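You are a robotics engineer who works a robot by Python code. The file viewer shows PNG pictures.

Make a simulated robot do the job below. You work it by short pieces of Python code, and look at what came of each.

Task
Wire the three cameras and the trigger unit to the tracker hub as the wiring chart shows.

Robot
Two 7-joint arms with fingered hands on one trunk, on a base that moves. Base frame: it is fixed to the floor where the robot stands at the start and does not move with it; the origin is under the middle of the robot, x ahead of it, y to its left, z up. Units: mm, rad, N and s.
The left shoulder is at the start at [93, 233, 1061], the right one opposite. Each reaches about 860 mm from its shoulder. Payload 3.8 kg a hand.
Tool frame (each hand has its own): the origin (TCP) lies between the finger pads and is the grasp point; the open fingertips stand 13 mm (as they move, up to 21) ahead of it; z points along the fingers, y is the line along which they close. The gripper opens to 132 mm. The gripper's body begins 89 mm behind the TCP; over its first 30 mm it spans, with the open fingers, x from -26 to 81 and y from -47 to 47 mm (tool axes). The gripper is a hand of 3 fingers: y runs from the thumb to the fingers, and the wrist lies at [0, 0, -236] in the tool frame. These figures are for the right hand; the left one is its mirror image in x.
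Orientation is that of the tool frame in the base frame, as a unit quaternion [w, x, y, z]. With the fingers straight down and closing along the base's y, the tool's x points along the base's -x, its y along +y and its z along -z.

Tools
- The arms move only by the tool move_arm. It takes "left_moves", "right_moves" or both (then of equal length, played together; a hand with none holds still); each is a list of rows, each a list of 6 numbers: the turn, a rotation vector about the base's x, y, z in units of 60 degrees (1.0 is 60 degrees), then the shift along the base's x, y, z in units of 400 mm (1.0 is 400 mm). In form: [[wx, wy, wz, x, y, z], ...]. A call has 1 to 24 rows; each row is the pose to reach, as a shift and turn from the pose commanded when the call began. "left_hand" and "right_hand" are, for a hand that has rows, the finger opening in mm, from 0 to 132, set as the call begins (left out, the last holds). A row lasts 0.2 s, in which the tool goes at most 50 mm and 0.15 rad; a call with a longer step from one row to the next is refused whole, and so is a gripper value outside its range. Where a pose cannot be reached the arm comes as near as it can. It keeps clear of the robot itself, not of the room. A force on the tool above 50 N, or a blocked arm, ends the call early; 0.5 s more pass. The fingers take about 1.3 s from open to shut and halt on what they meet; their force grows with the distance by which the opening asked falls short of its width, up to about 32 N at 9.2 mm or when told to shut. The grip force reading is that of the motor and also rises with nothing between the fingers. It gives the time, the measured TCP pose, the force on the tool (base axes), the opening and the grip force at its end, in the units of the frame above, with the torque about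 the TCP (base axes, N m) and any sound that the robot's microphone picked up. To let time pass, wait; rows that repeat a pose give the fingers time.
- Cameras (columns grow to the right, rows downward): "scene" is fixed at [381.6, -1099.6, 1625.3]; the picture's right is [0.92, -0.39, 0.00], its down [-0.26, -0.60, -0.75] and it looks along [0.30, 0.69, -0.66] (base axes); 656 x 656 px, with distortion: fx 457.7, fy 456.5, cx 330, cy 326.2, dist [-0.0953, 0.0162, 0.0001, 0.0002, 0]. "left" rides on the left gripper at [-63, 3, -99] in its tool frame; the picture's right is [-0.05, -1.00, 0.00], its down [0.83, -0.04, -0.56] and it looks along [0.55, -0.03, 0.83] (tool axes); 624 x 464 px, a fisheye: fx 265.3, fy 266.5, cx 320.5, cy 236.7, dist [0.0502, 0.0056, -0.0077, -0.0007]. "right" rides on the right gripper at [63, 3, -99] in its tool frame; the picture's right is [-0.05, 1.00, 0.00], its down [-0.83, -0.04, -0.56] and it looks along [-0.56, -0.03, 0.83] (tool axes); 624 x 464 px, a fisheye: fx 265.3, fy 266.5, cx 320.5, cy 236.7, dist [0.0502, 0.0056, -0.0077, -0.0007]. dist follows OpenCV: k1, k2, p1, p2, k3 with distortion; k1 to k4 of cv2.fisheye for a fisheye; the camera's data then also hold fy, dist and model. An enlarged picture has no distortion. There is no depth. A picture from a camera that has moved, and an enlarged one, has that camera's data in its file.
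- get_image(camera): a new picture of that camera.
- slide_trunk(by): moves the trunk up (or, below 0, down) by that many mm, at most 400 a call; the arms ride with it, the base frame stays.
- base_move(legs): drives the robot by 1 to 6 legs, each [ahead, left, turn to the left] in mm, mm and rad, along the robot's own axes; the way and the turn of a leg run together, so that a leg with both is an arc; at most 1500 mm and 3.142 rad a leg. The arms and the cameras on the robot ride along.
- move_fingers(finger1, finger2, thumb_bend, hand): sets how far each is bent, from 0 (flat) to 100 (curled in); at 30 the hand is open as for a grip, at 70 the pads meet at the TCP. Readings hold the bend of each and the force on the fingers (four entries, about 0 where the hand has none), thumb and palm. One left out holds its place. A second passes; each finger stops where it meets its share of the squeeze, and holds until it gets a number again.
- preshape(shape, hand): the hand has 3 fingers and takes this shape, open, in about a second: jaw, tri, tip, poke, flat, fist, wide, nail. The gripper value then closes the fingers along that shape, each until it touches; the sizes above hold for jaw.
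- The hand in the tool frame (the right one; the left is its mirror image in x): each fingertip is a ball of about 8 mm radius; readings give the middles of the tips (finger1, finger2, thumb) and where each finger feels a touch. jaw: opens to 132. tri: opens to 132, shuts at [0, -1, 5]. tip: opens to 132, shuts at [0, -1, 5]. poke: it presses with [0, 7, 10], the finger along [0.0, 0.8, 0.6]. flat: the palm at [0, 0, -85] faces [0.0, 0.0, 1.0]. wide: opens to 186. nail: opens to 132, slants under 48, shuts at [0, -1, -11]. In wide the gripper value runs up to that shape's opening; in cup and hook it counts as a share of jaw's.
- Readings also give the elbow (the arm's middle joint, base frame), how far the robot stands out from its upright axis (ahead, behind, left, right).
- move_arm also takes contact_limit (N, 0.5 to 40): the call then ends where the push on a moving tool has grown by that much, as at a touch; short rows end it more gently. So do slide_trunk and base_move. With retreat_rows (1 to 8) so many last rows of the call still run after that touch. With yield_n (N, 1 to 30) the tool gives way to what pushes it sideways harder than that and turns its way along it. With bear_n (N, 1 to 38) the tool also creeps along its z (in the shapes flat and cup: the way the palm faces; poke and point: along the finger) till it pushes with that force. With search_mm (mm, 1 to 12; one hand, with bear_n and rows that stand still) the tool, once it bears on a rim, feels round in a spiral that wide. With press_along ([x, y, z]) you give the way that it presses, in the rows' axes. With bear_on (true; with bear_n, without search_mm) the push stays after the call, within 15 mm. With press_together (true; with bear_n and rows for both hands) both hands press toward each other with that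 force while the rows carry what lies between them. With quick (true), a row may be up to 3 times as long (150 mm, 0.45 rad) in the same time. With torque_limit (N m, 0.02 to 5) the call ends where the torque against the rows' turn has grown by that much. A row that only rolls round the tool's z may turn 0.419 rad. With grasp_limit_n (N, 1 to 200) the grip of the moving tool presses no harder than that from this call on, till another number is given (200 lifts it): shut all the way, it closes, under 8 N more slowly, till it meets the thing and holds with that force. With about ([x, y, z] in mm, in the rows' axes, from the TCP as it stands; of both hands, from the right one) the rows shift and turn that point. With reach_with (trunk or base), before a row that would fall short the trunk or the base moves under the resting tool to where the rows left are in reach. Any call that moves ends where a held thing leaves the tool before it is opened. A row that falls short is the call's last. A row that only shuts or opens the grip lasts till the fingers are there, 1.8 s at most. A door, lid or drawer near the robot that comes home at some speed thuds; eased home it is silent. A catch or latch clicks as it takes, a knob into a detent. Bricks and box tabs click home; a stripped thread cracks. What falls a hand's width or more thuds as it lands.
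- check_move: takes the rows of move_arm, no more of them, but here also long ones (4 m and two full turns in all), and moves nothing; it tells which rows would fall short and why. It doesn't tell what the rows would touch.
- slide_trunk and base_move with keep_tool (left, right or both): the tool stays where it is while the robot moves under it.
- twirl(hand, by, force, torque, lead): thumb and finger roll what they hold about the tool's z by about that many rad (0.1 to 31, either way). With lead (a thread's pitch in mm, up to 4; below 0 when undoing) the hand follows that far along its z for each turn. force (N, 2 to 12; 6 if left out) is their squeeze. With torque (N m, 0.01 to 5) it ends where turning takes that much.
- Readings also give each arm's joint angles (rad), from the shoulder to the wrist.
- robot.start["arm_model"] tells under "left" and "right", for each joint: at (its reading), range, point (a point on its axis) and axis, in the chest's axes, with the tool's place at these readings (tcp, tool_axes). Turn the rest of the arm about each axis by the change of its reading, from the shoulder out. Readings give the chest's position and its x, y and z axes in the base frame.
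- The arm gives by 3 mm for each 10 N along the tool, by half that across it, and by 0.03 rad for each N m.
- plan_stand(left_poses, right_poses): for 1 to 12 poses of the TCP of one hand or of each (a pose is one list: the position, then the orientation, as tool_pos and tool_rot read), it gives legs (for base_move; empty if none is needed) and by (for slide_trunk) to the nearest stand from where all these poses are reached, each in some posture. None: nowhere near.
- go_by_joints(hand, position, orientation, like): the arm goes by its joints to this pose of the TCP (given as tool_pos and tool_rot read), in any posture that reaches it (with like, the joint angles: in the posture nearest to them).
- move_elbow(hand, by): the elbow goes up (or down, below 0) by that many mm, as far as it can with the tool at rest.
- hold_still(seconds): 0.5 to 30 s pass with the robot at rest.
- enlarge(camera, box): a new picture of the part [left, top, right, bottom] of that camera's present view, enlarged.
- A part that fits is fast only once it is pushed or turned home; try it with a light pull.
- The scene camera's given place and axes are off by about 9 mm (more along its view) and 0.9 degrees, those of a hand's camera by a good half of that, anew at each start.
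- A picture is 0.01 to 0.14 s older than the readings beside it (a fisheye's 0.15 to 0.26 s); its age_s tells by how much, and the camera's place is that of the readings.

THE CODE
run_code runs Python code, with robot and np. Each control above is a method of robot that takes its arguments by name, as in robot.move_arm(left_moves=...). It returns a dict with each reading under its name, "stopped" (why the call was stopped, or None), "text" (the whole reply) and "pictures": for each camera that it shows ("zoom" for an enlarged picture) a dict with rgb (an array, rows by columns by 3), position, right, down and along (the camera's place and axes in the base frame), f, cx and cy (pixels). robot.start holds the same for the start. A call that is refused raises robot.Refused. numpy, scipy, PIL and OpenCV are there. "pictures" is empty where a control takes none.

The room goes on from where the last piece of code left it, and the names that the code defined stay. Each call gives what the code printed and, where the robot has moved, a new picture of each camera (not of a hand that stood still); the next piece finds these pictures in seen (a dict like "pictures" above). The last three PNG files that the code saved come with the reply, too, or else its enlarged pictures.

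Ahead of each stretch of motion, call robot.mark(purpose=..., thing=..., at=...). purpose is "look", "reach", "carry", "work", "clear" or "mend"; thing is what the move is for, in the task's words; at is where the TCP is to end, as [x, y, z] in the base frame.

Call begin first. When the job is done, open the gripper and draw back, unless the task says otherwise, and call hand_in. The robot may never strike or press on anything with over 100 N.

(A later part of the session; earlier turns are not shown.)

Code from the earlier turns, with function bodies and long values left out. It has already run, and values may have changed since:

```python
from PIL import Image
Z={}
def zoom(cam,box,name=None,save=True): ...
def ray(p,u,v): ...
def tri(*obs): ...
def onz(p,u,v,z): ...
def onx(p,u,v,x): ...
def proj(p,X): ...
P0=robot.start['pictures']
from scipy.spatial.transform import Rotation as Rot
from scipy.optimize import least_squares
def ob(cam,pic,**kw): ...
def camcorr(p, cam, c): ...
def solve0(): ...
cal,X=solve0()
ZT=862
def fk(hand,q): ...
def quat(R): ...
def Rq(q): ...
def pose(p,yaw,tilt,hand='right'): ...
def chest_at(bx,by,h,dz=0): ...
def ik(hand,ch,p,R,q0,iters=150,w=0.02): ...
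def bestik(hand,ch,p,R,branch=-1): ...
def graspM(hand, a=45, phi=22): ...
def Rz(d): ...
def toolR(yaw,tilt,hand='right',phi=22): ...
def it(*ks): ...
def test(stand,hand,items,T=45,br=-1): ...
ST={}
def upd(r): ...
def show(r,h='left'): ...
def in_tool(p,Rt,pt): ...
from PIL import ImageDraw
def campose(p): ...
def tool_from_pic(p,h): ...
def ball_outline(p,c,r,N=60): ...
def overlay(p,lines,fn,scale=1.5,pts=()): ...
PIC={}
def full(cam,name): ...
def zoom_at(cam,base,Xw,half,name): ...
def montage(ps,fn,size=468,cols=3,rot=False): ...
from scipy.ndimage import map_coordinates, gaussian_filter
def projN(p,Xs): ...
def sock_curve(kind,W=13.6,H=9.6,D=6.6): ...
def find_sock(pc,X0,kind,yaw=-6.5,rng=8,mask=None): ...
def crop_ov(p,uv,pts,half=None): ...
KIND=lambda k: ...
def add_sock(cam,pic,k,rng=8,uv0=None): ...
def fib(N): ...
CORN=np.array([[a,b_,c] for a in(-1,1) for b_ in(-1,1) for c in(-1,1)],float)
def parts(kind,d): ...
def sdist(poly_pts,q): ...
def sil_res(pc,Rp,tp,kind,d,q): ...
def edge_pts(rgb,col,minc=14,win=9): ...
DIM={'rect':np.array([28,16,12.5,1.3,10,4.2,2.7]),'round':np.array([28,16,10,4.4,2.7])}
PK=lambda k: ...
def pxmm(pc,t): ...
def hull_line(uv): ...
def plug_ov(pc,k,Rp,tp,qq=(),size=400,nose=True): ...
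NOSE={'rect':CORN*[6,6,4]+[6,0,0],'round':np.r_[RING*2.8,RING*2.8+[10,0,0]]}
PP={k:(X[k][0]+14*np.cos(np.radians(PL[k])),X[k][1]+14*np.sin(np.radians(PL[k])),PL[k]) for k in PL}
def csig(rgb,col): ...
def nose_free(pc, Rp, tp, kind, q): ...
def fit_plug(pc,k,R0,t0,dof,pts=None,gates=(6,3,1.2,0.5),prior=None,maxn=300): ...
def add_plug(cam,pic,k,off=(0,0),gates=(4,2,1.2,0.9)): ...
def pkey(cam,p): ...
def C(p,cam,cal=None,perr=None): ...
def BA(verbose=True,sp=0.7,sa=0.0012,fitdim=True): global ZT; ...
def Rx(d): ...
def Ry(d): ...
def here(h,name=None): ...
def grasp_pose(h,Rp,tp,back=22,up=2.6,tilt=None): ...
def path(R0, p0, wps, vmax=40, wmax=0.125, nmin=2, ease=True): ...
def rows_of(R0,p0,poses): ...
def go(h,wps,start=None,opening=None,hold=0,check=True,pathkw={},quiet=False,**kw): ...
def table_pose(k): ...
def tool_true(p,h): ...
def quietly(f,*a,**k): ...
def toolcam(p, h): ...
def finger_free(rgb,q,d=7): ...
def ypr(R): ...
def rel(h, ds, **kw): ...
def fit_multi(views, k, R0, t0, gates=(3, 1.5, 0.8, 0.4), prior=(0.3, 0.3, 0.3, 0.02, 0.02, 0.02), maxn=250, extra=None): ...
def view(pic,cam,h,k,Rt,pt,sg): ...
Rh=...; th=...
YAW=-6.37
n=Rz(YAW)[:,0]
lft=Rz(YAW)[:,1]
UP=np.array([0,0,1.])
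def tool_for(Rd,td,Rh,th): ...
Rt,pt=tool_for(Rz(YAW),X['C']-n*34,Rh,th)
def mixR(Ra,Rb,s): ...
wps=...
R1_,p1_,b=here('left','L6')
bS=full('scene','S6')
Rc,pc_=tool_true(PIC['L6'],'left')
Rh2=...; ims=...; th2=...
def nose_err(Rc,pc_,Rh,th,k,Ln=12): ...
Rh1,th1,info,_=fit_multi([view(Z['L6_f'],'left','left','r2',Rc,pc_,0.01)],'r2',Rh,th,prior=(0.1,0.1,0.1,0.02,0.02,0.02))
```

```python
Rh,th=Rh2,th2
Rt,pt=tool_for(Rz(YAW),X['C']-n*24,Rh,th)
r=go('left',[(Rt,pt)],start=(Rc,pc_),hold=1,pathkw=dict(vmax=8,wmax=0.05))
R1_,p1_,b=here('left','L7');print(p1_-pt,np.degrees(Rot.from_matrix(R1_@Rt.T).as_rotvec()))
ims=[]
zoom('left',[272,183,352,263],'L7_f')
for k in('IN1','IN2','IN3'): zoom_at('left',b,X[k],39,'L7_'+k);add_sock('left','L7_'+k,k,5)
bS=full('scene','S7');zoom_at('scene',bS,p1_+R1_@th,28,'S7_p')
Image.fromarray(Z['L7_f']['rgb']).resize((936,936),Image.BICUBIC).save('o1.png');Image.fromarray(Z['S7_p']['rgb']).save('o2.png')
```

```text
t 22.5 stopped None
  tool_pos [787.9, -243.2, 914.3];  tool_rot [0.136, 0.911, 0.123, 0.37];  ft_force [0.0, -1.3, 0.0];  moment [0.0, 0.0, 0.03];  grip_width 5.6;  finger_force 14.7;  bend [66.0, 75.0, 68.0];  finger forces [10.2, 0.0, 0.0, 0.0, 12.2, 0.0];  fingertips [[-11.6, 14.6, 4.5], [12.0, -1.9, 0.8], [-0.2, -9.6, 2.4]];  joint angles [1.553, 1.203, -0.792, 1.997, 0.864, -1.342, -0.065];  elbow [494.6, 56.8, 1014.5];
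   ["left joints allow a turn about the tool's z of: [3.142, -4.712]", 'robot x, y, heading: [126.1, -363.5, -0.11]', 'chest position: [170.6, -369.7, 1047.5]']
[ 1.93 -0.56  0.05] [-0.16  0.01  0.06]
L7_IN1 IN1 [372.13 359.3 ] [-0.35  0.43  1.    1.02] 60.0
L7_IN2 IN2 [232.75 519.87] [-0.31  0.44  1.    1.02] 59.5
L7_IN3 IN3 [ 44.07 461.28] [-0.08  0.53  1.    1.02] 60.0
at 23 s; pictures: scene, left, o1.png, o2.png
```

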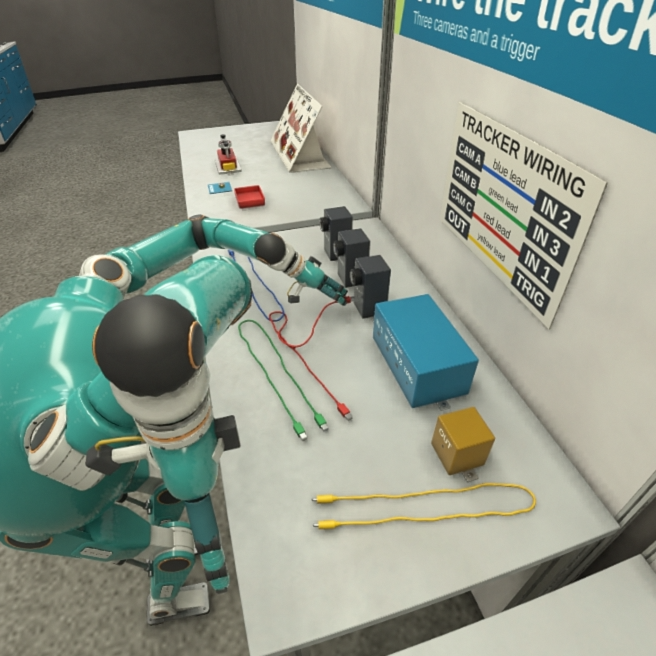

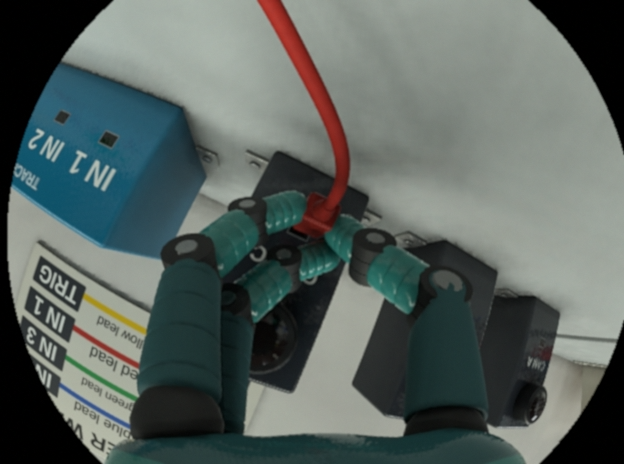

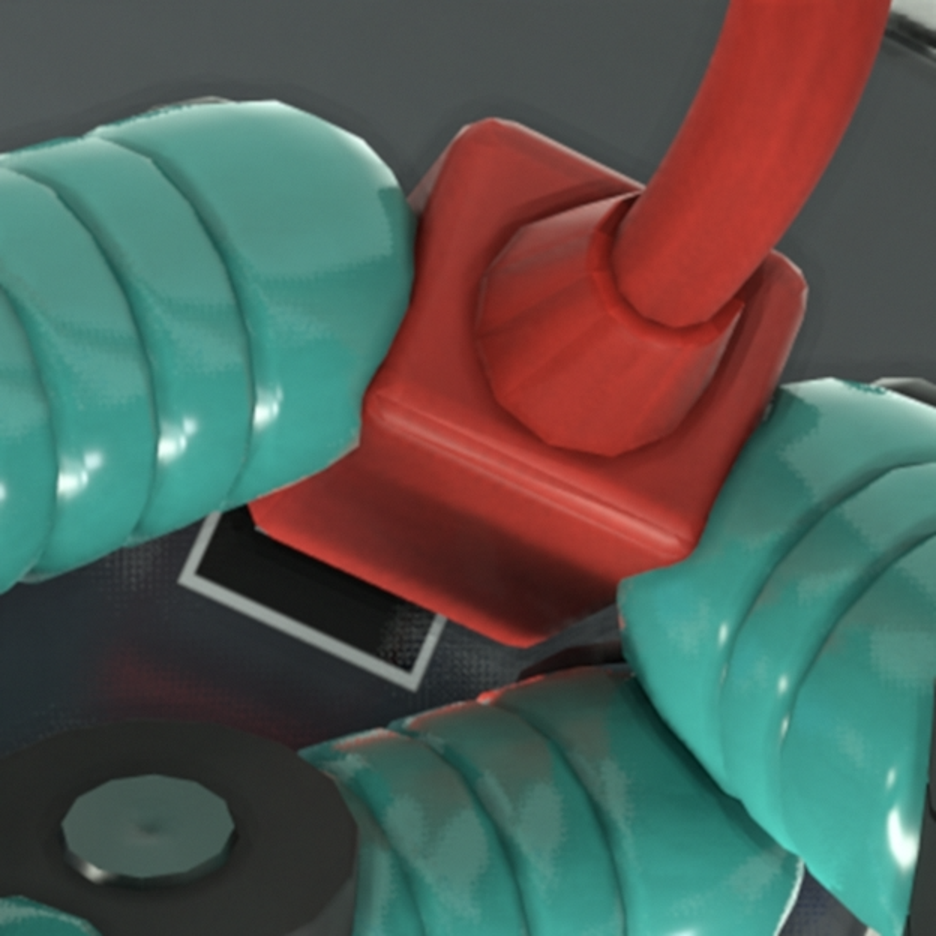

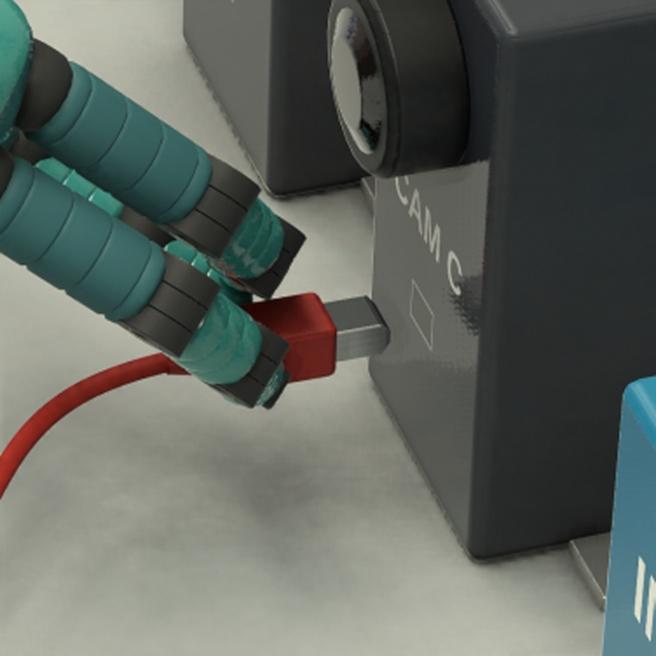

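```python
NOSE['rect']=np.r_[CORN*[5.5,6,4]+[5.5,0,0],CORN*[0,4.5,2.6]+[13,0,0]]
RIM={'rect':(13.47,9.66),'round':(6.95,6.95)}
def rim_samples(kind):
    W,H=RIM[kind]
    if kind=='round':
        t=np.linspace(0,2*np.pi,48,endpoint=False);N=np.c_[np.cos(t),np.sin(t)];return N*W/2,N
    s=np.linspace(-1,1,14);o=np.ones(14)
    return np.r_[np.c_[s*(W/2-.9),o*H/2],np.c_[s*(W/2-.9),-o*H/2],np.c_[o*W/2,s*(H/2-.9)],np.c_[-o*W/2,s*(H/2-.9)]],np.repeat([[0,1.],[0,-1],[1,0],[-1,0]],14,0)
def rim_points(pc,k,rng=4):
    # points on the bright rim that are really seen; returns pixel, place on the rim, normal
    kind=KIND(k);P,N=rim_samples(kind);B=np.array([lft,UP]);rgb=pc['rgb'].astype(float);g=rgb.min(2)
    u0=projN(pc,[X[k],X[k]+lft,X[k]+UP]);sc=min(np.linalg.norm(u0[1]-u0[0]),np.linalg.norm(u0[2]-u0[0]))
    g1=gaussian_filter(g,max(0.15*sc,0.6));sat=gaussian_filter(rgb.max(2)-rgb.min(2),0.7)
    def samp(im,Q):
        uv=projN(pc,X[k]+Q.reshape(-1,2)@B);return map_coordinates(im,[uv[:,1],uv[:,0]],order=1,mode='nearest').reshape(Q.shape[:-1])
    def ridge(Q): return np.minimum(samp(g1,Q)-samp(g1,Q-N*0.9),samp(g1,Q)-samp(g1,Q+N*0.9))
    gr=np.arange(-rng,rng+.01,0.2);_,a,b_=max((np.clip(ridge(P+[a,b_]),-5,30).sum(),a,b_) for a in gr for b_ in gr)
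    ds=np.arange(-0.6,0.601,0.03);out=[]
    Rr=np.array([ridge(P+[a,b_]+N*d) for d in ds])
    thr=max(6,0.45*np.percentile(Rr.max(0),85))
    for j in range(len(P)):
        i=Rr[:,j].argmax()
        if Rr[i,j]<thr or i in(0,len(ds)-1): continue
        w=np.clip(Rr[:,j]-0.5*Rr[i,j],0,None);d=(w*ds).sum()/w.sum();Q=P[j]+[a,b_]+N[j]*d
        out.append((projN(pc,X[k]+Q@B)[0],P[j],N[j]))
    return [np.array(z) for z in zip(*out)] if out else None
def rim_res(pc,k,rp):
    uv,P,N=rp;d=np.outer((uv[:,0]-pc['cx'])/pc['f'],pc['right'])+np.outer((uv[:,1]-pc['cy'])/pc['f'],pc['down'])+pc['along']
    Q=pc['position']+d*(((X[k]-pc['position'])@n)/(d@n))[:,None]-X[k]
    return ((np.c_[Q@lft,Q@UP]-P)*N).sum(1)
def out_tool(pc,Rt,pt):
    q=dict(pc);q['position']=Rt@pc['position']+pt
    for a in('right','down','along'): q[a]=Rt@pc[a]
    return q
def align(h,kp,ks,base,hp,socks,others,Rh0,th0,gates=(2.5,1.2,0.6,0.35),fn='o1.png',prior=(0.2,0.2,0.2,0.05,0.05,0.05),rng=4):
    # hp: hand zoom with the plug; socks: [(hand zoom, socket)]; others: [(cam, zoom)] fixed cameras that see the plug
    kind=PK(kp);Rt0,pt0=tool_from_pic(PIC[base],h);hc=toolcam(Z[hp],h)
    RP=[]
    for pic,k in socks:
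        tc=toolcam(Z[pic],h);rp=rim_points(out_tool(tc,Rt0,pt0),k,rng)
        if rp is not None and len(rp[0])>=6: RP.append((tc,k,rp))
    V=[(hc,finger_free(hc['rgb'],edge_pts(hc['rgb'],kp[0],minc=10),5),None)]
    for cam,pic in others:
        pc=C(Z[pic],cam);V.append((pc,finger_free(pc['rgb'],edge_pts(pc['rgb'],kp[0],minc=10),4),0.25 if cam=='scene' else 1.0))
    def un(x): return Rh0@Rot.from_rotvec(x[3:6]/50).as_matrix(),th0+Rh0@x[:3],Rot.from_rotvec(x[9:12]/500).as_matrix()@Rt0,pt0+x[6:9]
    def pl(i,x):
        Rh,th,Rt,pt=un(x);return (Rh,th) if i==0 else (Rt@Rh,Rt@th+pt+x[9+3*i:12+3*i])
    def one(i,x,q):
        R,t=pl(i,x);return sil_res(V[i][0],R,t,kind,DIM[kind],q)/pxmm(V[i][0],t)
    x=np.zeros(9+3*len(V))
    for g in gates:
        Q=[]
        for i,(pc,q,sg) in enumerate(V):
            q1=nose_free(pc,*pl(i,x),kind,q);qq=q1[np.abs(one(i,x,q1))<g];Q.append(qq[::max(1,len(qq)//200)])
        def f_(x):
            Rh,th,Rt,pt=un(x);r=[np.arcsinh(one(i,x,Q[i])/(g/3))*(g/3)/(0.4 if i==0 else 0.7) for i in range(len(V)) if len(Q[i])]
            r+=[np.arcsinh(rim_res(out_tool(tc,Rt,pt),k,rp)/(g/3))*(g/3)/(0.3 if k==ks else 1.2) for tc,k,rp in RP]
            r+=[x[9+3*i:12+3*i]/V[i][2] for i in range(1,len(V))]+[x[:6]*np.array(prior),x[6:9]/1.2,x[9:12]/500/0.0015]
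            return np.concatenate(r)
        s=least_squares(f_,x);x=s.x
    Rh,th,Rt,pt=un(x);cov=np.linalg.inv(s.jac.T@s.jac)
    ne=lambda x:nose_err(un(x)[2],un(x)[3],un(x)[0],un(x)[1],ks,NOSE[kind][:,0].max());J=np.array([(ne(x+d)-ne(x))/1e-3 for d in np.eye(len(x))*1e-3]).T
    print('nose-socket',ne(x),'sd',np.sqrt(np.diag(J@cov@J.T)),'ypr err',ypr(Rz(-YAW)@Rt@Rh),'| moved in hand',x[:3],np.degrees(x[3:6]/50),'| pose err',x[6:9])
    print('  rms',[(len(Q[i]),round(float(np.sqrt(np.mean(one(i,x,Q[i])**2))),2)) for i in range(len(V)) if len(Q[i])],[(k,len(rp[0]),round(float(np.sqrt(np.mean(rim_res(out_tool(tc,Rt,pt),k,rp)**2))),2)) for tc,k,rp in RP],x[12:])
    ims=[]
    for i in range(len(V)):
        pc=out_tool(hc,Rt,pt) if i==0 else V[i][0];R,t=(Rt@Rh,Rt@th+pt) if i==0 else pl(i,x)
        S=640/pc['rgb'].shape[0];im=Image.fromarray(pc['rgb']).resize((640,640),Image.BICUBIC);d=ImageDraw.Draw(im);T=lambda a:((a[0]+.5)*S-.5,(a[1]+.5)*S-.5)
        for Pp in parts(kind,DIM[kind])+[NOSE[kind]]: d.line([T(a) for a in hull_line(projN(pc,Pp@R.T+t))],fill=(255,0,255))
        for a in Q[i]: d.point(T(a),fill=(0,255,255))
        for a in projN(pc,X[ks]+rim_samples(KIND(ks))[0]@np.array([lft,UP])): d.ellipse([T(a)[0]-1,T(a)[1]-1,T(a)[0]+1,T(a)[1]+1],fill=(255,255,0) if i==0 else None,outline=(255,255,0))
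        ims.append(im)
    montage(ims,fn,640)
    return Rh,th,Rt,pt
Rh,th,Rc,pc_=align('left','r2','C','L7','L7_f',[('L7_f','C'),('L7_IN1','IN1'),('L7_IN2','IN2')],[('scene','S7_p')],Rh,th)
```

```text
nose-socket [-9.18  0.34 -0.51] sd [0.27 0.22 0.13] ypr err [-0.33 -0.29 -0.52] | moved in hand [ 0.07  0.22 -0.18] [-0.37 -0.27 -0.4 ] | pose err [-0.17  0.57 -0.46]
  rms [(214, 0.08), (283, 0.1)] [('C', 26, 0.07), ('IN1', 56, 0.12), ('IN2', 56, 0.13)] [-0.04 -0.05 -0.08]
at 23 s; pictures: o1.png
```

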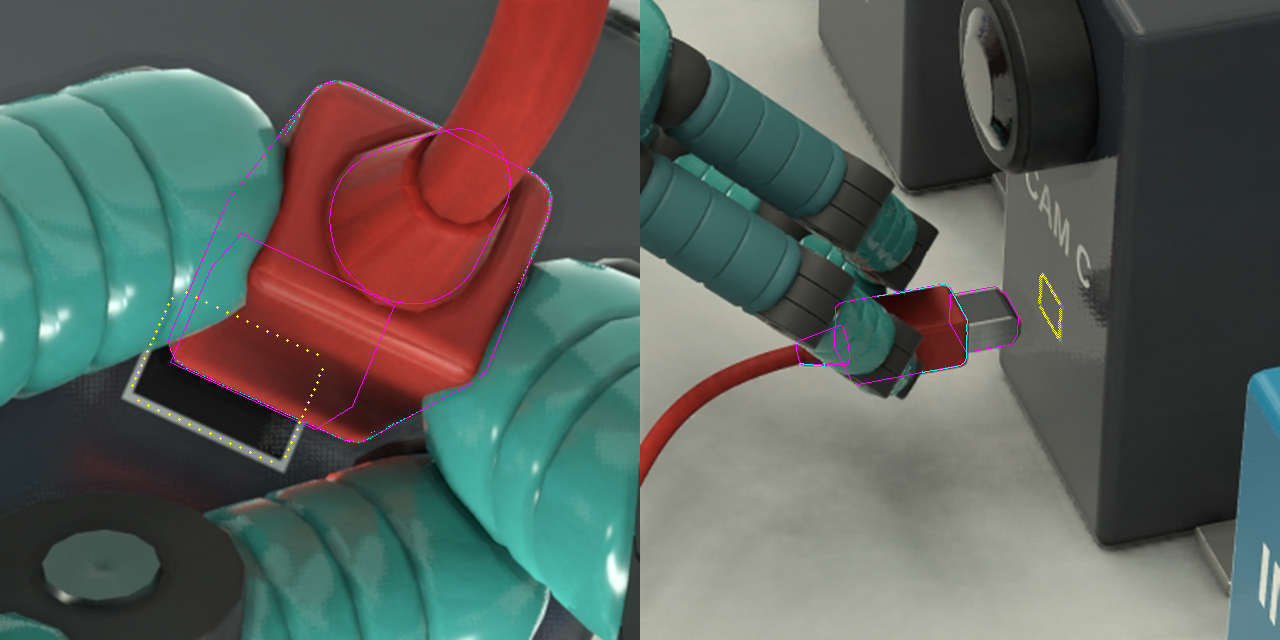

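```python
def pose_at(ks,d,Rh,th): return tool_for(Rz(YAW),X[ks]-n*d,Rh,th)
Ra,pa=pose_at('C',17,Rh,th);Rb,pb=pose_at('C',-1.5,Rh,th)
robot.mark(purpose='work',thing='red lead into CAM C',at=[float(v) for v in pb])
poses=[(Ra,pa)]+[(Rb,pa+(pb-pa)*s) for s in np.linspace(0,1,8)[1:]]
r=upd(robot.move_arm(left_moves=rows_of(Rc,pc_,poses),contact_limit=10));show(r)
R1_,p1_,b=here('left','L8');print('front of body to face',nose_err(R1_,p1_,Rh,th,'C',0))
zoom('left',[272,183,352,263],'L8_f');bS=full('scene','S8');zoom_at('scene',bS,X['C']-n*15,28,'S8_p')
montage([Z['L8_f'],Z['S8_p']],'o1.png',640)
```

```text
t 25.7 stopped stopped in row 8 (left hand): the force on the tool changed by as much as was asked; the commanded pose now lies on the row's line, as far along as the tool got
  tool_pos [804.0, -244.3, 915.7];  tool_rot [0.131, 0.913, 0.123, 0.366];  ft_force [-3.4, -0.6, -0.8];  moment [-0.01, -0.01, -0.05];  grip_width 5.6;  finger_force 31.8;  bend [67.0, 77.0, 68.0];  finger forces [23.5, 0.0, 0.1, 0.0, 28.5, 0.0];  fingertips [[-12.1, 14.8, 4.3], [12.0, -6.3, -0.8], [-0.2, -9.6, 2.4]];  joint angles [1.581, 1.168, -0.799, 1.911, 0.878, -1.335, -0.119];  elbow [503.7, 50.7, 1016.9];
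   ["left joints allow a turn about the tool's z of: [3.142, -4.712]", 'robot x, y, heading: [126.2, -363.5, -0.111]', 'chest position: [170.4, -369.7, 1047.5]', "stopped in row 8 (left hand): the force on the tool changed by as much as was asked; the commanded pose now lies on the row's line, as far along as the tool got"]
front of body to face [-3.97  1.13  2.15]
at 26 s; pictures: scene, left, o1.png
```

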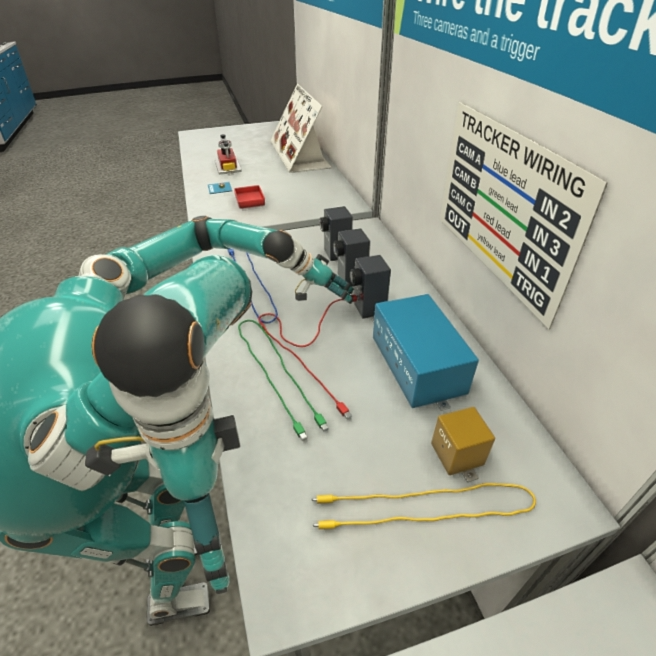

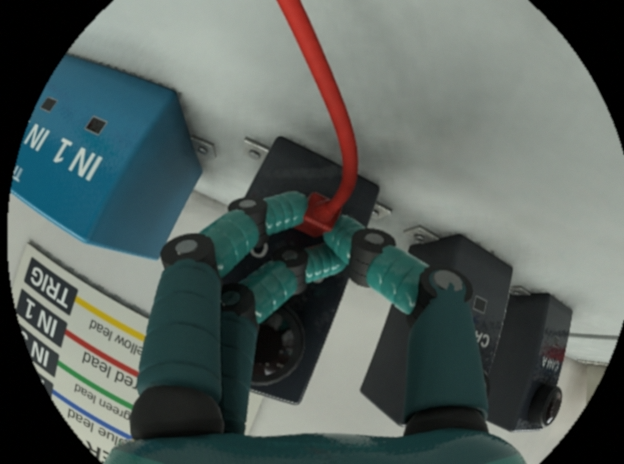

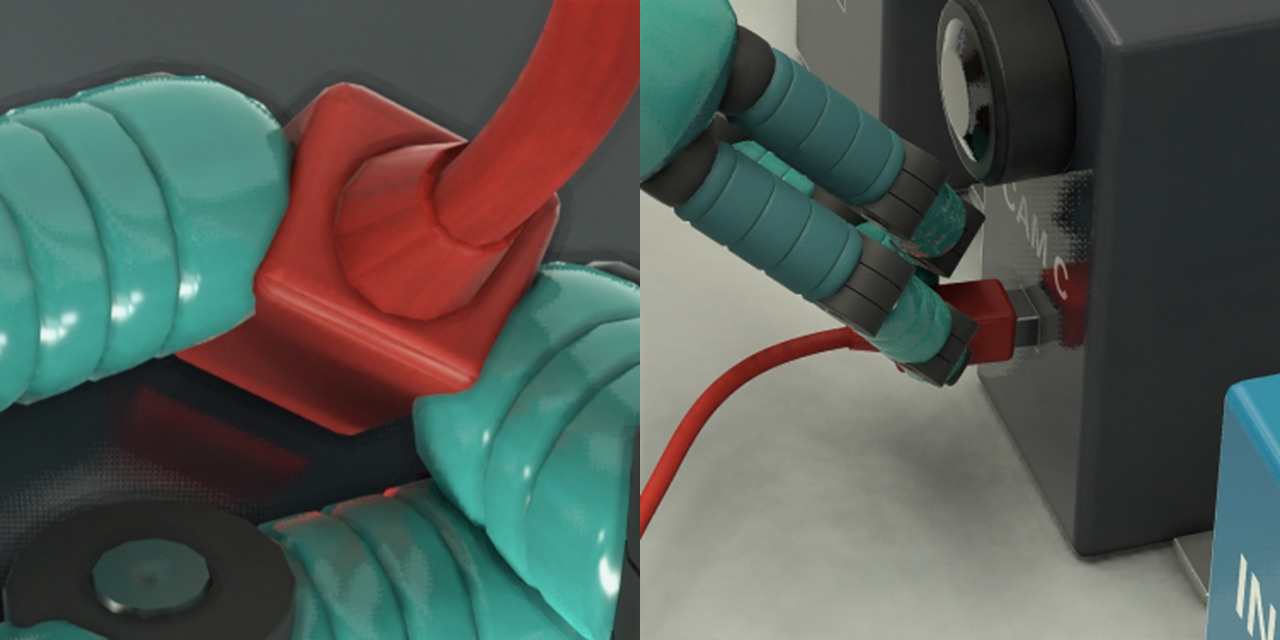

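```python
for k in('IN1','IN2'): zoom_at('left',b,X[k],39,'L8_'+k)
Rh8,th8,Rc,pc_=align('left','r2','C','L8','L8_f',[('L8_IN1','IN1'),('L8_IN2','IN2')],[('scene','S8_p')],Rh,th)
print(ST['text'])
```

```text
nose-socket [ 7.83 -0.57  0.38] sd [0.28 0.41 0.27] ypr err [-3.04  1.99 -0.03] | moved in hand [-1.79 -1.01  0.02] [ 0.06  1.64 -2.68] | pose err [ 0.61 -0.09 -1.36]
  rms [(247, 0.05), (304, 0.11)] [('IN1', 56, 0.13), ('IN2', 56, 0.15)] [-0.05 -0.04 -0.07]
time: 25.7
left_tool_pos: [804.0, -244.3, 915.7]
left_tool_rot: [0.131, 0.913, 0.123, 0.366]
left_ft_force: [-3.4, -0.6, -0.8]
left_moment: [-0.01, -0.01, -0.05]
left_grip_width: 5.6
left_finger_force: 31.8
left_shape: tip
left_bend: [67.0, 77.0, 68.0]
left_finger forces: [23.5, 0.0, 0.1, 0.0, 28.5, 0.0]
left_fingertips: [[-12.1, 14.8, 4.3], [12.0, -6.3, -0.8], [-0.2, -9.6, 2.4]]
left_touch: [[-9.8, 8.8, 4.7], -, [-1.7, -5.7, 2.7]]
left_joint angles: [1.581, 1.168, -0.799, 1.911, 0.878, -1.335, -0.119]
left_elbow: [503.7, 50.7, 1016.9]
right_tool_pos: [360.8, -841.5, 1178.4]
right_tool_rot: [0.001, 0.055, 0.998, -0.001]
right_ft_force: [0.2, 0.9, -0.2]
right_moment: [0.0, 0.0, -0.01]
right_grip_width: 132.1
right_finger_force: 0.1
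right_shape: jaw
right_bend: [30.0, 30.0, 30.0]
right_finger forces: [0.0, 0.1, 0.0, 0.1, 0.0, 0.0]
right_fingertips: [[12.3, 74.5, 5.6], [-12.0, 73.8, 4.7], [-0.8, -75.1, 3.8]]
right_joint angles: [2.723, 0.372, 1.173, 1.695, 0.787, 2.014, -0.281]
right_elbow: [443.2, -590.4, 1267.5]
left joints allow a turn about the tool's z of: [3.142, -4.712]
trunk travel left (down, up): [-348.0, 133.0]
robot x, y, heading: [126.2, -363.5, -0.111]
stands out: [682.0, 280.0, 524.0, 533.0]
chest position: [170.4, -369.7, 1047.5]
chest axes: [[0.8675, -0.0966, -0.4879], [0.1106, 0.9939, 0.0], [0.4849, -0.054, 0.8729]]
stopped in row 8 (left hand): the force on the tool changed by as much as was asked; the commanded pose now lies on the row's line, as far along as the tool got
at 26 s; pictures: o1.png
```

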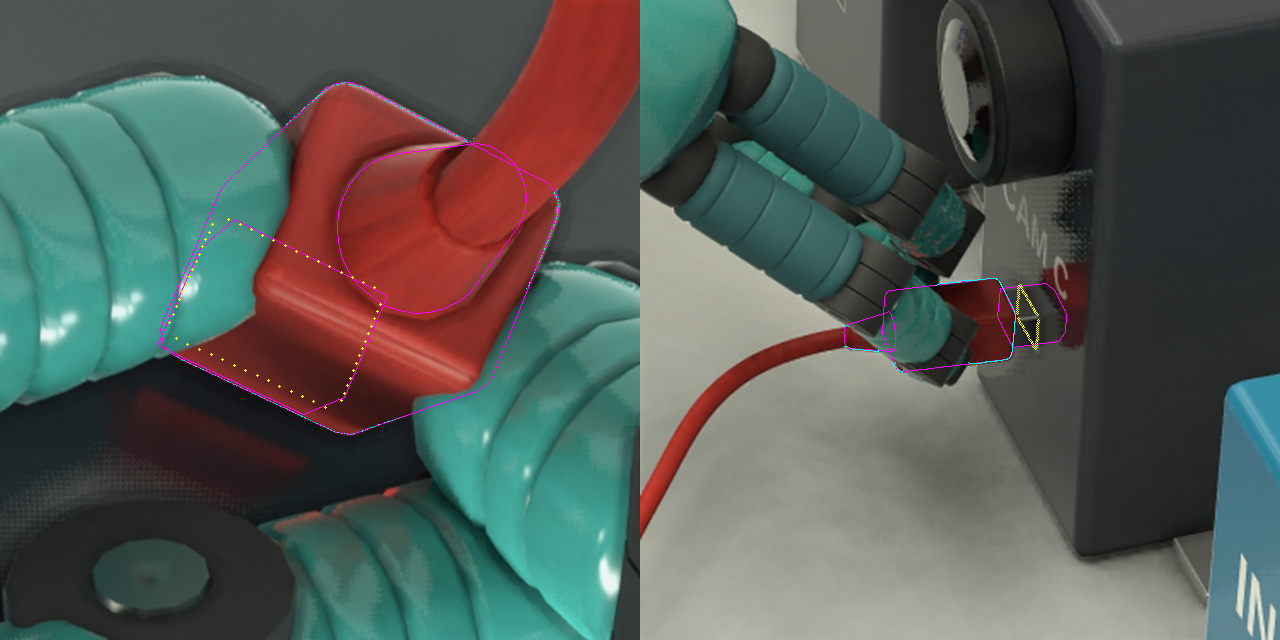

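```python
Ra,pa=pose_at('C',4.7,Rh8,th8);Rb,pb=pose_at('C',-4,Rh8,th8);print(pa-pc_)
poses=[(Ra,pa)]+[(Rb,pa+(pb-pa)*s) for s in np.linspace(0,1,7)[1:]]
r=upd(robot.move_arm(left_moves=rows_of(Rc,pc_,poses),contact_limit=17));show(r)
def look_seated(h,kp,ks,name,Rh,th,refs,box=None):
    R1_,p1_,b=here(h,name);zoom(h,box or [272,183,352,263],name+'_f');bS=full('scene','S'+name);zoom_at('scene',bS,X[ks]-n*15,28,name+'_s')
    for k in refs: zoom_at(h,b,X[k],39,name+'_'+k)
    return align(h,kp,ks,name,name+'_f',[(name+'_'+k,k) for k in refs],[('scene',name+'_s')],Rh,th)
Rh9,th9,Rc,pc_=look_seated('left','r2','C','L9',Rh8,th8,['IN1','IN2'])
```

```text
[-0.26 -1.16 -1.52]
t 27.4 stopped None
  tool_pos [809.2, -247.3, 914.8];  tool_rot [0.125, 0.903, 0.143, 0.385];  ft_force [-10.7, 0.2, -0.2];  moment [-0.01, 0.04, -0.06];  grip_width 5.6;  finger_force 32.4;  bend [67.0, 77.0, 68.0];  finger forces [24.7, 0.0, 0.1, 0.1, 29.8, 0.0];  fingertips [[-12.1, 13.4, 4.1], [12.0, -6.3, -0.8], [-0.2, -9.6, 2.4]];  joint angles [1.58, 1.14, -0.815, 1.913, 0.794, -1.358, -0.052];  elbow [508.1, 41.6, 1008.5];
   ["left joints allow a turn about the tool's z of: [3.316, -4.712]", 'robot x, y, heading: [126.1, -363.5, -0.11]', 'chest position: [169.7, -370.0, 1047.2]', 'heard: snap']
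nose-socket [12.87 -2.07  1.63] sd [0.32 0.44 0.27] ypr err [-2.75 -1.76 -0.71] | moved in hand [-0.63 -1.02  0.89] [-0.87 -1.58 -2.65] | pose err [-0.42  0.08  0.18]
  rms [(209, 0.13), (214, 0.11)] [('IN1', 56, 0.13), ('IN2', 56, 0.13)] [-0.01  0.01 -0.  ]
at 27 s; pictures: scene, left, o1.png
```

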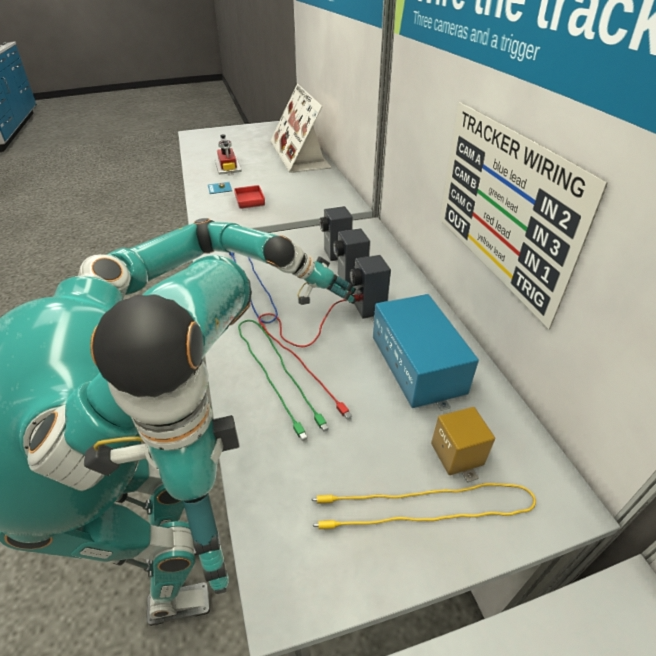

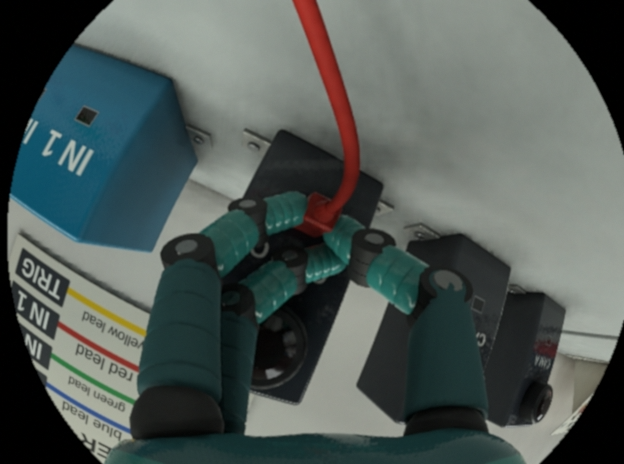

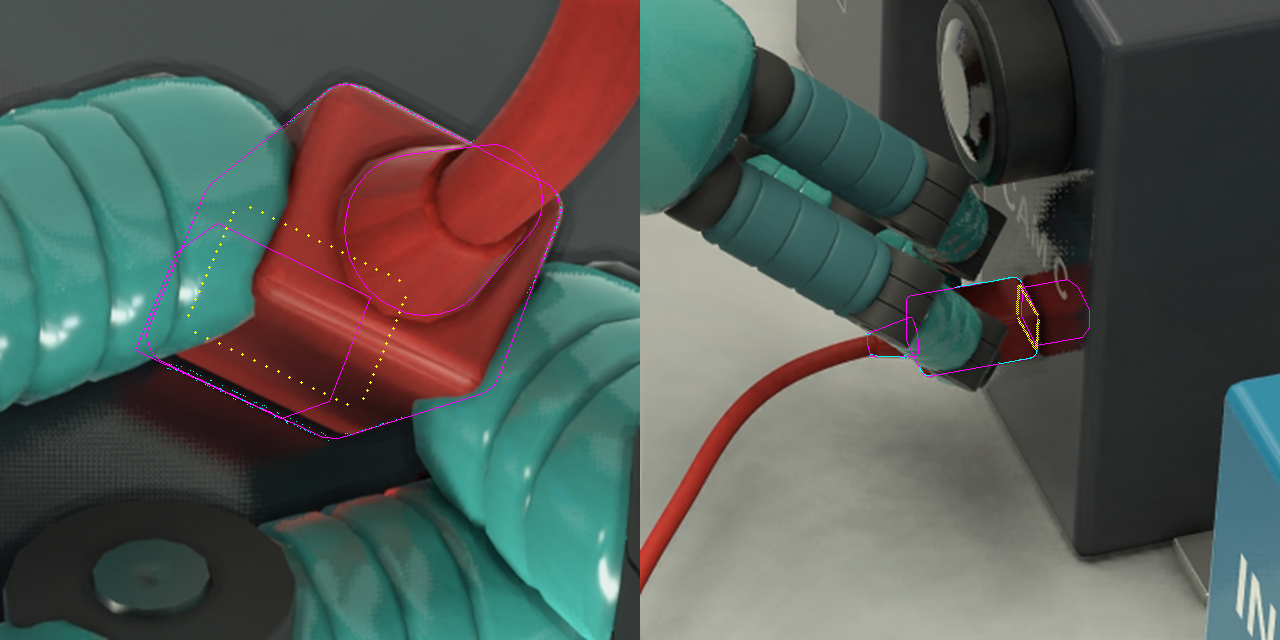

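```python
r=rel('left',[-n*2.5,-n*4.5,-n*4.5,-n*4.5]);show(r)
bS=full('scene','S10');p=zoom_at('scene',bS,X['C']-n*15,28,'S10_s')
```

```text
t 28.7 stopped None
  tool_pos [808.9, -247.4, 914.7];  tool_rot [0.126, 0.902, 0.144, 0.387];  ft_force [-0.3, -0.8, 1.4];  moment [-0.01, 0.02, 0.0];  grip_width 4.7;  finger_force 19.2;  bend [67.0, 75.0, 68.0];  finger forces [12.2, 0.0, 0.0, 0.0, 12.7, 0.0];  fingertips [[-11.6, 14.0, 4.1], [12.1, -3.5, 1.2], [0.7, -11.8, 3.7]];  joint angles [1.574, 1.143, -0.813, 1.927, 0.785, -1.361, -0.042];  elbow [509.0, 42.7, 1008.3];
   ["left joints allow a turn about the tool's z of: [3.316, -4.712]", 'robot x, y, heading: [126.1, -363.5, -0.11]', 'chest position: [170.2, -369.7, 1046.3]']
at 29 s; pictures: scene, 130_zoom.png
```

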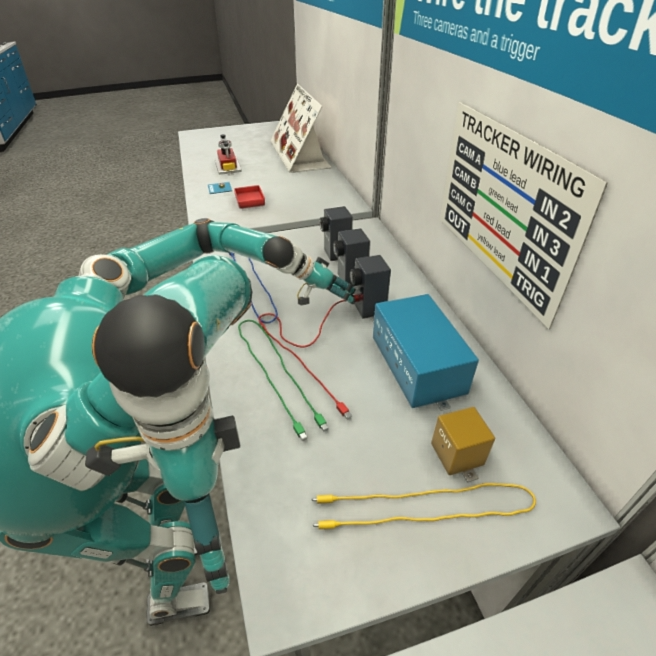

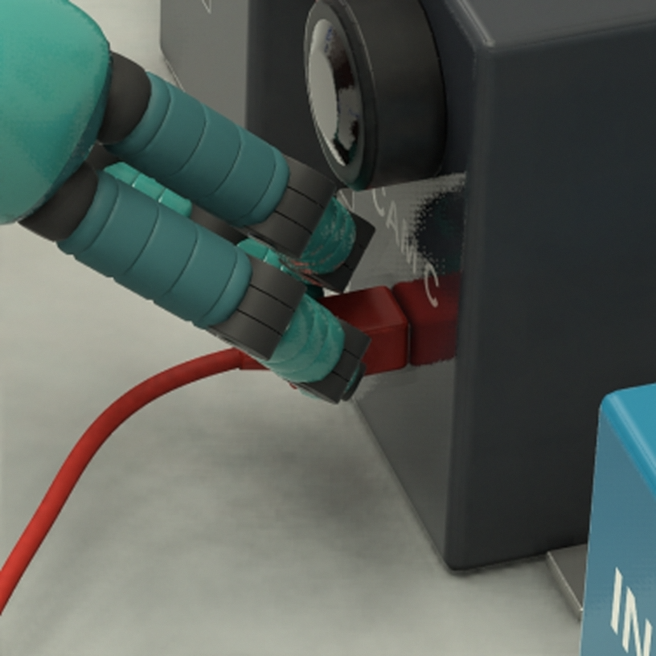

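```python
r=rel('left',[-n*1.4,-n*1.4,-n*1.4]);show(r)
bS=full('scene','S10');p=zoom_at('scene',bS,X['C']-n*15,28,'S10_s')
R1_,p1_,b=here('left','L10')
for nm,c in dict(f2open=[12,18.5,4.2],f2now=ST['left_fingertips'][1],f1open=[-12,18.5,4.2],thopen=[0,-19.5,3.9]).items(): print(nm,Rz(YAW).T@(p1_+R1_@np.array(c)-X['C']))
```

```text
t 29.8 stopped None
  tool_pos [808.5, -246.9, 914.8];  tool_rot [0.126, 0.902, 0.144, 0.387];  ft_force [1.5, -1.6, 0.5];  moment [0.0, -0.04, 0.01];  grip_width 3.9;  finger_force 24.1;  bend [67.0, 76.0, 69.0];  finger forces [13.6, 0.0, 0.0, 0.0, 15.2, 0.1];  fingertips [[-11.6, 14.0, 4.1], [12.1, -3.5, 1.2], [0.7, -11.8, 3.7]];  joint angles [1.574, 1.145, -0.812, 1.929, 0.785, -1.363, -0.042];  elbow [509.0, 42.7, 1008.3];
   ["left joints allow a turn about the tool's z of: [3.316, -4.712]", 'robot x, y, heading: [126.1, -363.5, -0.11]', 'chest position: [170.4, -369.6, 1046.3]']
f2open [-7.23 -6.91 21.97]
f2now [-15.21  13.09  16.52]
f1open [-21.94 -17.23   6.05]
thopen [-24.83  22.23   1.24]
at 30 s; pictures: scene, 134_zoom.png
```

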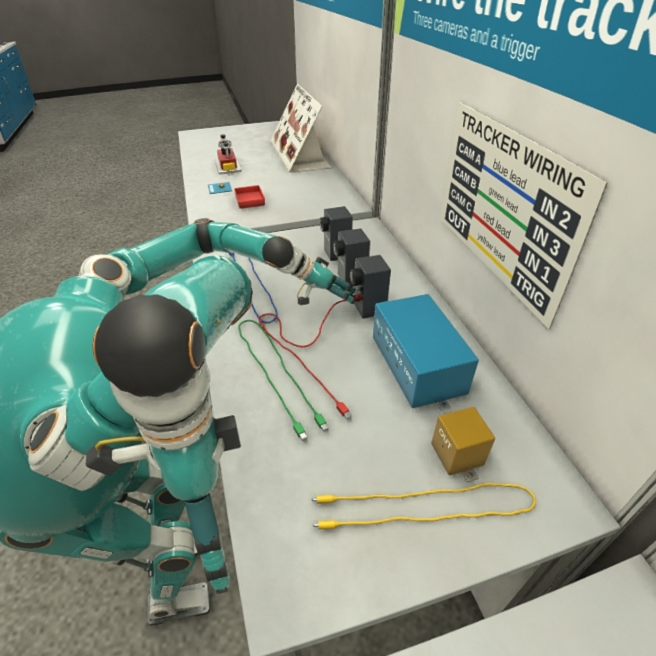

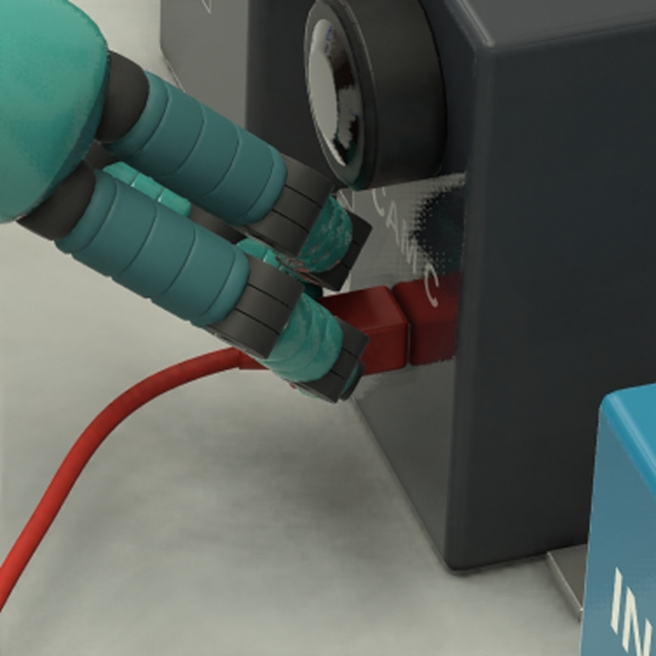

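```python
def locate(cam,pc,k,guess=None,rng=30,yr=40,show_=True,fn='o1.png'):
    # coarse search and fit of a plug lying flat on the table
    kind=PK(k);h=DIM[kind][2]/2 if kind=='rect' else DIM[kind][1]/2;x0,y0,w0=guess or PP[k]
    q=finger_free(pc['rgb'],edge_pts(pc['rgb'],k[0],minc=10),4);m=(gaussian_filter(csig(pc['rgb'],k[0]),1)>22).astype(np.float32)
    d=DIM[kind];Lb=d[0];W=d[1]/2
    gin=np.array([[-Lb*a,W*b_,h*c] for a in(.08,.3,.5,.7,.92) for b_ in(-.7,0,.7) for c in(0,0.7 if kind=='rect' else .3)]+[[-Lb-5,0,0],[-Lb-9,0,0]])
    gout=np.array([[9,0,3],[9,4,3],[9,-4,3],[12,0,3]]+[[-Lb*a,s*(W+9),0] for a in(.1,.5,.9,1.2) for s in(-1,1)])
    best=[]
    gx,gy=np.meshgrid(np.arange(-rng,rng+.1,1.5),np.arange(-rng,rng+.1,1.5));T=np.c_[gx.ravel()+x0,gy.ravel()+y0,np.full(gx.size,ZT+h)]
    for w in np.arange(w0-yr,w0+yr+.1,4):
        sc_=0
        for G,sg in((gin,1),(gout,-0.7)):
            uv=projN(pc,(T[:,None,:]+(G@Rz(w).T)[None]).reshape(-1,3));sc_=sc_+sg*map_coordinates(m,[uv[:,1],uv[:,0]],order=1).reshape(len(T),-1).mean(1)
        i=sc_.argmax();best.append((sc_[i],w,T[i]))
    best.sort(key=lambda a:-a[0]);res=[]
    for s_,w,t in best[:5]:
        Rp,tp,qq,e=fit_plug(pc,k,Rz(w),t,[0,1,5],pts=q,gates=(4,2,1,0.6),maxn=150)
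        ee=np.abs(sil_res(pc,Rp,tp,kind,DIM[kind],q))/pxmm(pc,tp);res.append(((ee<0.35).sum(),Rp,tp,qq,e))
    c,Rp,tp,qq,e=max(res,key=lambda a:a[0]);out=(tp[0],tp[1],ypr(Rp)[0]);print(k,np.array(out),'n',c,'rms',round(e,2))
    return out,plug_ov(pc,k,Rp,tp,qq,450)
def scene_locate(k,guess=None,half=30,**kw):
    g=guess or PP[k];p=zoom_at('scene',P0['scene'],np.array([g[0],g[1],ZT+7])-Rz(g[2])[:,0]*12,half,'sl_'+k)
    PP[k],im=locate('scene',C(p,'scene'),k,g,**kw);return im
montage([scene_locate('r1',(650,-570,-80)),scene_locate('g2',rng=12),scene_locate('g1',rng=12)],'o1.png',450)
```

```text
r1 [ 653.74 -561.85  -81.9 ] n 519 rms 0.09
g2 [ 597.31 -571.75  -85.4 ] n 260 rms 0.08
g1 [ 549.29 -575.71  -85.39] n 386 rms 0.09
at 30 s; pictures: o1.png
```

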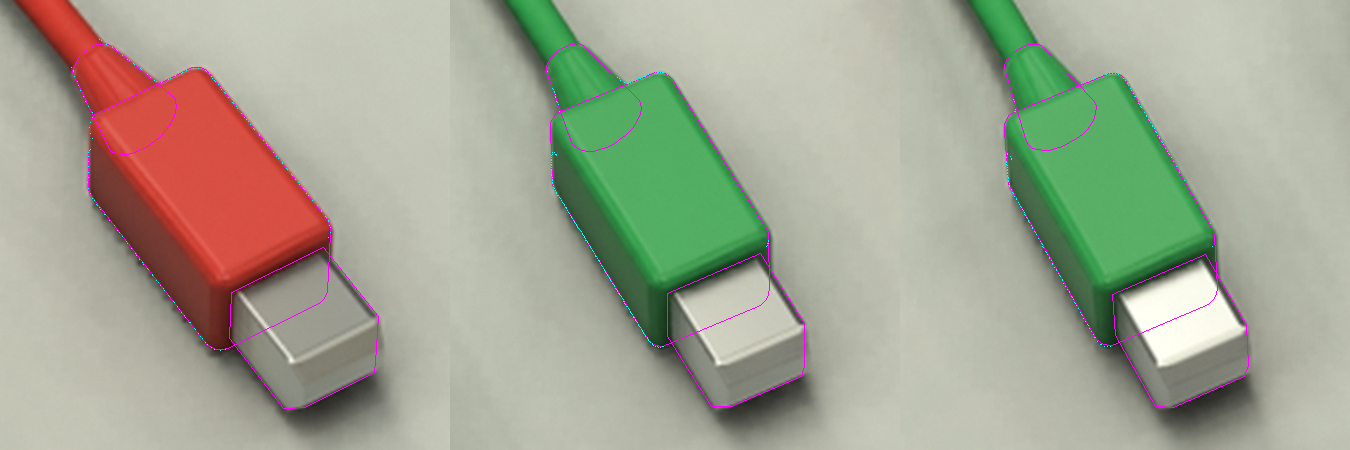

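```python
def release_and_reach(h,kn,what,nxt,via=None,above=18,bends=(62,63),opening=20,zvia=965,gkw={}):
    R0,p0,_=here(h)
    robot.mark(purpose='clear',thing=what,at=[float(v) for v in p0-n*26+[0,0,24]])
    r=upd(robot.move_fingers(hand=h,**{'finger1':bends[0],'thumb_bend':bends[1]}));print('open',r[h+'_fingertips'],r[h+'_ft_force'],r[h+'_finger forces'])
    p1=p0-n*26+[0,0,24]
    r=upd(robot.move_arm(**{h+'_moves':rows_of(R0,p0,[(R0,p0-n*7+[0,0,8]),(R0,p1)])}))
    if r['stopped']: show(r,h);return
    Rg,pg=grasp_pose(h,*table_pose(kn),**gkw)
    robot.mark(purpose='reach',thing=nxt,at=[float(v) for v in pg])
    pe=pg+[0,0,above];mid=(p1+pe)/2-n*15;mid[2]=zvia
    wps=via(R0,p1,Rg,pe) if via else [(mixR(R0,Rg,0.5),mid),(Rg,pe+[0,0,25]-Rz(PP[kn][2])[:,0]*8)]
    return go(h,wps+[(Rg,pe)],start=(R0,p1),opening=opening,hold=1,pathkw=dict(vmax=38,wmax=0.125))
GK=dict(back=23,up=3.2)
r=release_and_reach('left','r1','red lead in CAM C','red lead, second plug',gkw=GK)
```

```text
open [[-11.3, 22.3, 5.0], [11.8, -11.7, -2.7], [0.5, -21.4, 3.8]] [-0.6, 0.6, 0.3] [0.1, 0.0, 0.0, 0.0, 0.0, 0.1]
t 34.9 stopped None
  tool_pos [653.6, -541.9, 894.8];  tool_rot [0.31, 0.788, -0.463, 0.263];  ft_force [1.0, 0.4, -0.4];  moment [0.0, 0.0, -0.03];  grip_width 19.9;  finger_force 0.0;  bend [64.0, 64.0, 64.0];  finger forces [0.1, 0.1, 0.0, 0.1, 0.1, 0.0];  fingertips [[-12.9, 17.9, 5.0], [12.3, 18.1, 4.3], [0.3, -19.4, 3.7]];  joint angles [1.7, 0.714, -0.916, 1.744, 1.339, -1.012, -1.201];  elbow [553.7, -86.4, 975.5];
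   ["left joints allow a turn about the tool's z of: [1.745, -5.061]", 'robot x, y, heading: [126.1, -363.5, -0.11]', 'chest position: [170.5, -369.6, 1048.5]']
at 35 s; pictures: scene, left
```

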